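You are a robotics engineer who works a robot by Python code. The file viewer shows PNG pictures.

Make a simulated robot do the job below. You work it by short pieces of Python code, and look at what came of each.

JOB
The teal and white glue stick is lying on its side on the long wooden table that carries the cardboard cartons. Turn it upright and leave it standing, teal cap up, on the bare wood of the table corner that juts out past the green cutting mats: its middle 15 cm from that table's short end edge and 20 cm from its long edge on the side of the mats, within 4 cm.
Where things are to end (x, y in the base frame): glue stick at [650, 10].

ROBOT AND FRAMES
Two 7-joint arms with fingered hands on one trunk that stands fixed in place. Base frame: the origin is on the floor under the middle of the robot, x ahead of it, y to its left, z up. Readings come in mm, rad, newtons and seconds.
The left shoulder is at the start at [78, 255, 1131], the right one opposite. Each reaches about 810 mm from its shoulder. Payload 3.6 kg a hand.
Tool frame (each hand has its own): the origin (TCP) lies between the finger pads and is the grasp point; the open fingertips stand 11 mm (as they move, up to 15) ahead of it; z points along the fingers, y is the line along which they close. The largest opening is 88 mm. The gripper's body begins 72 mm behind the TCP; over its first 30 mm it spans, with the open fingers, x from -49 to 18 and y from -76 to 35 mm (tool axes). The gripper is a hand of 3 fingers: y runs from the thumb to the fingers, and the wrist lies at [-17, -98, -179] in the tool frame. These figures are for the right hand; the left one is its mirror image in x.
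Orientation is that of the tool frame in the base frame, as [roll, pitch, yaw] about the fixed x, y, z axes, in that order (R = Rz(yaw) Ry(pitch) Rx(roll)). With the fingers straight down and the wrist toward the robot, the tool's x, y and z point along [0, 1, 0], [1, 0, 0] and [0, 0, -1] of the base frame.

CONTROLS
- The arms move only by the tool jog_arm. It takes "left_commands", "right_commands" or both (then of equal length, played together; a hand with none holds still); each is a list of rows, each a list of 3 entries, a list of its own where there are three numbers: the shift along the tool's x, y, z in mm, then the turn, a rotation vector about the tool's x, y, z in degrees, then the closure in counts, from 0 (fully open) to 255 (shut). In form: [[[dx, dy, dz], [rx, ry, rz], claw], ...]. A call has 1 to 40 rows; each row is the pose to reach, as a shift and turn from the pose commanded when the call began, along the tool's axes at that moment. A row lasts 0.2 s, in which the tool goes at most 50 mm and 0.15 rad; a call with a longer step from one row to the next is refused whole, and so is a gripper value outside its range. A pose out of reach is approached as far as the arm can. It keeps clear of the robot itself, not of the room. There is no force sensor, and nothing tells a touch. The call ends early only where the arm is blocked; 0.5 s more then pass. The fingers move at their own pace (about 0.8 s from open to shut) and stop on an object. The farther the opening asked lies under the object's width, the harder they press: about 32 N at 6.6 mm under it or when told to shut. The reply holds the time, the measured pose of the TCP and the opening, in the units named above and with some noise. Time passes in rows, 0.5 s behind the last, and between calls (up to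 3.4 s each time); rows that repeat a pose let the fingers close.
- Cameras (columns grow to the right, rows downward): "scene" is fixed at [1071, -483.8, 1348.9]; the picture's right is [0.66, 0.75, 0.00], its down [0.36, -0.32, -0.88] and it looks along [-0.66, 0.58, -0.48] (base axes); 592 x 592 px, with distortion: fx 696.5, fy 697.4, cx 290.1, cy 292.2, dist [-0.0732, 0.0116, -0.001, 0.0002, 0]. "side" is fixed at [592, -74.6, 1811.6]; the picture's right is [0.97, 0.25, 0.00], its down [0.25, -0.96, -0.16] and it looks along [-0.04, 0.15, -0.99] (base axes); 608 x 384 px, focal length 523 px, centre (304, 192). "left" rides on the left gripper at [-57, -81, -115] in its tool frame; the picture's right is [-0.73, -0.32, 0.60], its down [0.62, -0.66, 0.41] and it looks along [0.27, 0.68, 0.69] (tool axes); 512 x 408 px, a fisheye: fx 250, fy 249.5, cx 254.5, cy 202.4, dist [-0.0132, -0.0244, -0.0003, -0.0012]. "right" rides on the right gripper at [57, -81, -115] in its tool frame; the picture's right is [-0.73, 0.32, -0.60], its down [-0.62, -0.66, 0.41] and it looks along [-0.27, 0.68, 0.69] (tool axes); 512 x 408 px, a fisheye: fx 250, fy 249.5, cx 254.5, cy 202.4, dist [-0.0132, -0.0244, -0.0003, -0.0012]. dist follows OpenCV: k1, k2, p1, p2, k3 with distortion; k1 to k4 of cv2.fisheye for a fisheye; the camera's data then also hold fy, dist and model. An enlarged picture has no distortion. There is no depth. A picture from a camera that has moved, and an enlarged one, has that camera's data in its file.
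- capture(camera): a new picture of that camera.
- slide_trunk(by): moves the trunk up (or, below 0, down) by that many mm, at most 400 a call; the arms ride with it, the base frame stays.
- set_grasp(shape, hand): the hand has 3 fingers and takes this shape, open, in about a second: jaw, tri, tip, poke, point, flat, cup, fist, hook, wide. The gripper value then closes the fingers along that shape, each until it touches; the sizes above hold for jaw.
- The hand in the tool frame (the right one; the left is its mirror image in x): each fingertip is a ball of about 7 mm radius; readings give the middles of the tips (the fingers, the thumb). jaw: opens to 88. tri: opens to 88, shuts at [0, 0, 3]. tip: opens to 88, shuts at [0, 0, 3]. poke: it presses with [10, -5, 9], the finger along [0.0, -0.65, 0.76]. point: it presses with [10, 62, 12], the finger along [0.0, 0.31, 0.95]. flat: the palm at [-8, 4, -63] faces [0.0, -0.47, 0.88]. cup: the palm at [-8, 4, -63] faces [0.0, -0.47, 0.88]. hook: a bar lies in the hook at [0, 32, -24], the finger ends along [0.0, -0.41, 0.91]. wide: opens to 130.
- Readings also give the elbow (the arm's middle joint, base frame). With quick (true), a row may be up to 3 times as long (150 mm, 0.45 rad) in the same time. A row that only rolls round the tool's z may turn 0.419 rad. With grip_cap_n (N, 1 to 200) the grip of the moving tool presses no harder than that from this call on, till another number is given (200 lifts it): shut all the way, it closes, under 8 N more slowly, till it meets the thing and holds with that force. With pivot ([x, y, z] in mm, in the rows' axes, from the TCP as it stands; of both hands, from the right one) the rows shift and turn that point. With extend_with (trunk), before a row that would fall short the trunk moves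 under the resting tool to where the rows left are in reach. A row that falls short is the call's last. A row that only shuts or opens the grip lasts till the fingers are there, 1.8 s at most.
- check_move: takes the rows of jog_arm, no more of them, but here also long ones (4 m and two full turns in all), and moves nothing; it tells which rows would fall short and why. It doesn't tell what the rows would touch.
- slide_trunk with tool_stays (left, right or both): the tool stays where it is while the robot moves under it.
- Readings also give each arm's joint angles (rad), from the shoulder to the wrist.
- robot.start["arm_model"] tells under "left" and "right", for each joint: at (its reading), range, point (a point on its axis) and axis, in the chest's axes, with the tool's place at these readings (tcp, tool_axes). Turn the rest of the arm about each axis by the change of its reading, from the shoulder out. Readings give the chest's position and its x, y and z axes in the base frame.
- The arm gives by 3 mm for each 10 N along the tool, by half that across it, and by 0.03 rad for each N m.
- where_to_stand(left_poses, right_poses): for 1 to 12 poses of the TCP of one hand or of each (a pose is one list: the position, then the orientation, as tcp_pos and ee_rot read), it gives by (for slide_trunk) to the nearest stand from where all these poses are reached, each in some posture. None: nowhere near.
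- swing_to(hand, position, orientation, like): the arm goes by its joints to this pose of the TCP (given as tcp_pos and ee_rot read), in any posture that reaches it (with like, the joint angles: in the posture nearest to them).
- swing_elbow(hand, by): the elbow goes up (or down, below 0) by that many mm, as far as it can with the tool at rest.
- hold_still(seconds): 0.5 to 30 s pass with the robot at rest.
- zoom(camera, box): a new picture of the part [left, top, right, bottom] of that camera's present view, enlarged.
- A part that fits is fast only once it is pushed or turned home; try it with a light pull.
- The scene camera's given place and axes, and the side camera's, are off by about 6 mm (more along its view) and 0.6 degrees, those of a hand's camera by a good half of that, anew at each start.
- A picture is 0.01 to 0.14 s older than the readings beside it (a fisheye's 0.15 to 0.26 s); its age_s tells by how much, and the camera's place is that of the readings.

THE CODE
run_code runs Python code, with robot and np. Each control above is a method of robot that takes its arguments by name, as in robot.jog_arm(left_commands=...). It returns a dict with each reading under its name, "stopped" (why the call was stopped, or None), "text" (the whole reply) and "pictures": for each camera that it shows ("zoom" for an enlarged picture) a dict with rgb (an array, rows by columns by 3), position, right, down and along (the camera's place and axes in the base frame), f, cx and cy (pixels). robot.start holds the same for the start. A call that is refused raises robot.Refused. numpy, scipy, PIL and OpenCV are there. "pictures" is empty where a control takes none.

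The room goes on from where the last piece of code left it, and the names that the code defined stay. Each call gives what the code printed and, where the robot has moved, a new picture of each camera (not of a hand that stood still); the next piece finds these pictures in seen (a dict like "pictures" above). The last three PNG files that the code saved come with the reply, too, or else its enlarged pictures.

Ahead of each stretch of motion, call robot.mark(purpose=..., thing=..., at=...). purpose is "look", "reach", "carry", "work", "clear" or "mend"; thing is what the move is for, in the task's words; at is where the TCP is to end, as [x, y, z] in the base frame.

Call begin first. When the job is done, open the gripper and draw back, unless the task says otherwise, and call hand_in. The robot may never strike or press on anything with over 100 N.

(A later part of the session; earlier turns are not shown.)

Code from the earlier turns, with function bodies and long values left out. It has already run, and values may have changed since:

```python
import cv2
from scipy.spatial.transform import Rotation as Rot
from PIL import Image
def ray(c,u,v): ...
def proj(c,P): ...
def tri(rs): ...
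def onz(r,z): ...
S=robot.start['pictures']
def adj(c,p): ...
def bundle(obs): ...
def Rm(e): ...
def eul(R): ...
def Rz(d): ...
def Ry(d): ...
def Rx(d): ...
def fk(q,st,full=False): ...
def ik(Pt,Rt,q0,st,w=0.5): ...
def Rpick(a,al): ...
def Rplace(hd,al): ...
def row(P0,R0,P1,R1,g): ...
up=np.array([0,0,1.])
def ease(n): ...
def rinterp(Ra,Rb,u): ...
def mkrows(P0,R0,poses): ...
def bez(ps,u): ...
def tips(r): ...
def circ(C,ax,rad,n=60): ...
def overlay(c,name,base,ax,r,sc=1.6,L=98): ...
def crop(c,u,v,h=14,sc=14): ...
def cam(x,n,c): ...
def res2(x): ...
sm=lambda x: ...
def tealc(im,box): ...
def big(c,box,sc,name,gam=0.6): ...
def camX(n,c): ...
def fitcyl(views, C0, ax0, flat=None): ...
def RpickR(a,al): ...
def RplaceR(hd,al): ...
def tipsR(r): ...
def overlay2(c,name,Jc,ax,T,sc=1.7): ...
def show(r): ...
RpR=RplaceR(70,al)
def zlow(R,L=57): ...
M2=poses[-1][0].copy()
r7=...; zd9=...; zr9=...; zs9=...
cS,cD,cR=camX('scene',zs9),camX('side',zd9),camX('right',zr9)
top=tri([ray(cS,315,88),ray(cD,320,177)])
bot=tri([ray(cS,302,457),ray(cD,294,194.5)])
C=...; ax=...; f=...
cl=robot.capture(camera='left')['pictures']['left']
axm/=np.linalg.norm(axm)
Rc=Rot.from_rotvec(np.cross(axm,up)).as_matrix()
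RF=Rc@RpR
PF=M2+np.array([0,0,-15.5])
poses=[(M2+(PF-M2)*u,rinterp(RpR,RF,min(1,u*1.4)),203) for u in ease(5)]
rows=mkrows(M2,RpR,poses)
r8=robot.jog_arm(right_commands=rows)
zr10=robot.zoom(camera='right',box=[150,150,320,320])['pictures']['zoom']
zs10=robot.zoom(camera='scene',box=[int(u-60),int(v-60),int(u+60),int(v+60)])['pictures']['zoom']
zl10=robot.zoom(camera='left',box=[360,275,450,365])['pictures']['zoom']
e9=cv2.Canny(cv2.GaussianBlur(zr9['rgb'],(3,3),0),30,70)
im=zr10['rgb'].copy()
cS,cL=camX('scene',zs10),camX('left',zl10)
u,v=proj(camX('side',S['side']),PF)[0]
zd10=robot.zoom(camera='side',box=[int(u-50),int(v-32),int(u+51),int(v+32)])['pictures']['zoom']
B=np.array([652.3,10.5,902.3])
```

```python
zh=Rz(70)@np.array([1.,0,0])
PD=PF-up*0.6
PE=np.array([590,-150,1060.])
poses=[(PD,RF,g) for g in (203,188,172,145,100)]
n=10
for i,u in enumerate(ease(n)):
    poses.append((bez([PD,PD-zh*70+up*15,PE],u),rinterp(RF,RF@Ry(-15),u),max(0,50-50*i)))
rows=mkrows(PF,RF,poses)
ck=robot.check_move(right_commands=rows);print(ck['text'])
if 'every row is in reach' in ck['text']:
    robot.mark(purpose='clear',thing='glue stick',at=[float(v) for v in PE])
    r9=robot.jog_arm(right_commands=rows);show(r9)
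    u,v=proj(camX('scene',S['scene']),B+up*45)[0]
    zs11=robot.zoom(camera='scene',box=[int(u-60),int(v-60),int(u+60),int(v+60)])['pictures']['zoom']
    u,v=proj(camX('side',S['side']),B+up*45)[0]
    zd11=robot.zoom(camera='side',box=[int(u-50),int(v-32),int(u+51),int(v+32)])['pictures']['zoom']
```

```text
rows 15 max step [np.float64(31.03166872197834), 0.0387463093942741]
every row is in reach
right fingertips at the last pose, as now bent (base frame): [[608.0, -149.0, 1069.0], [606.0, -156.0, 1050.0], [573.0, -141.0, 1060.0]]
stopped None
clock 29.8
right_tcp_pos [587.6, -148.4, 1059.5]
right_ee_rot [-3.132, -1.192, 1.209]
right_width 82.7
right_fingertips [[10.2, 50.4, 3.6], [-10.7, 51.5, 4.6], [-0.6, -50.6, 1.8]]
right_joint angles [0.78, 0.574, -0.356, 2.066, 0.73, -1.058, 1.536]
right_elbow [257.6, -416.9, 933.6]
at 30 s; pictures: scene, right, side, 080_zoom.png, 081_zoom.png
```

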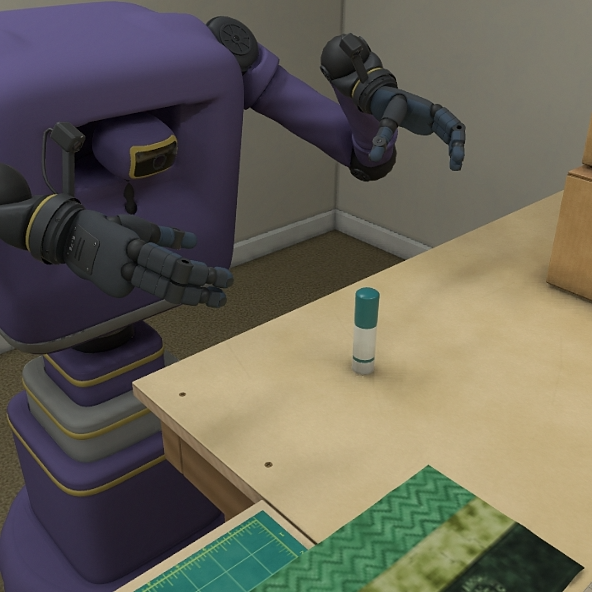

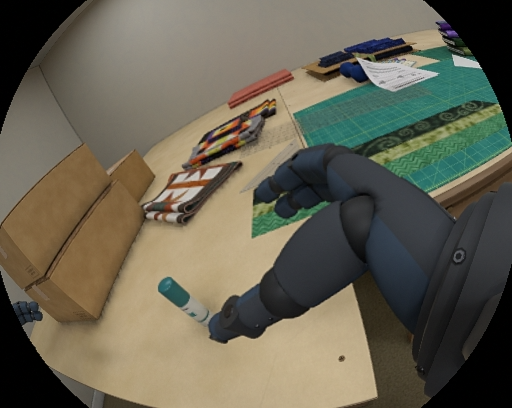

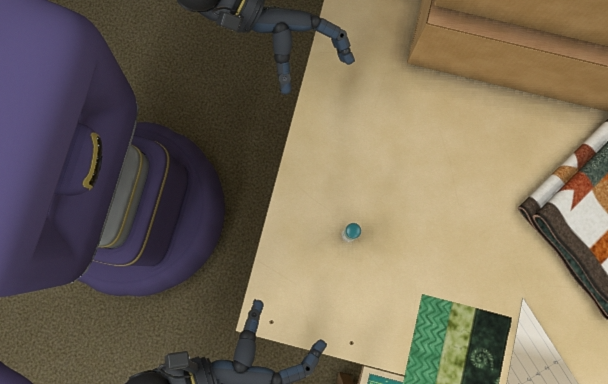

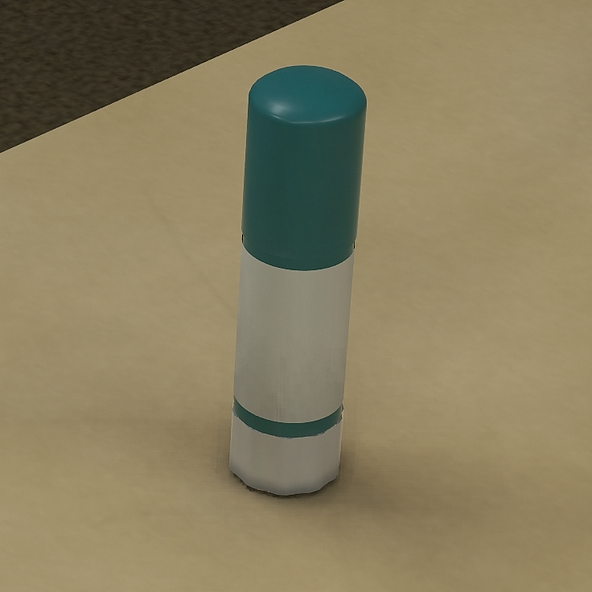

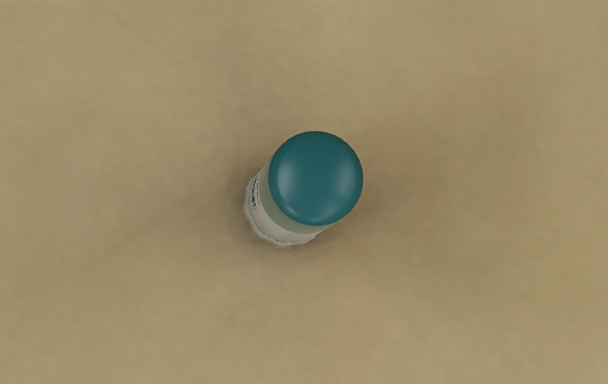

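```python
top=tri([ray(camX('scene',zs11),307,101),ray(camX('side',zd11),316,178)])[0]
bot=tri([ray(camX('scene',zs11),285,469),ray(camX('side',zd11),288,203)])[0]
mid=(top+bot)/2;print(top,bot,mid)
cD=camX('side',S['side'])
c0,c1_,c2_=[onz(ray(cD,*uv),902.3) for uv in [(235.5,330),(322,10),(362,365)]]
for e in (c1_,c2_):
    d=(e-c0)[:2];d/=np.linalg.norm(d);w=(mid-c0)[:2];print('edge distance',abs(d[0]*w[1]-d[1]*w[0]))
```

```text
[651.337  11.421 995.663] [651.804  12.102 901.568] [651.571  11.762 948.616]
edge distance 147.63886986603578
edge distance 205.67025858055763
at 30 s; pictures: none, as the robot has not moved
```

Request:
hand_in()

```text
Handed in.
```

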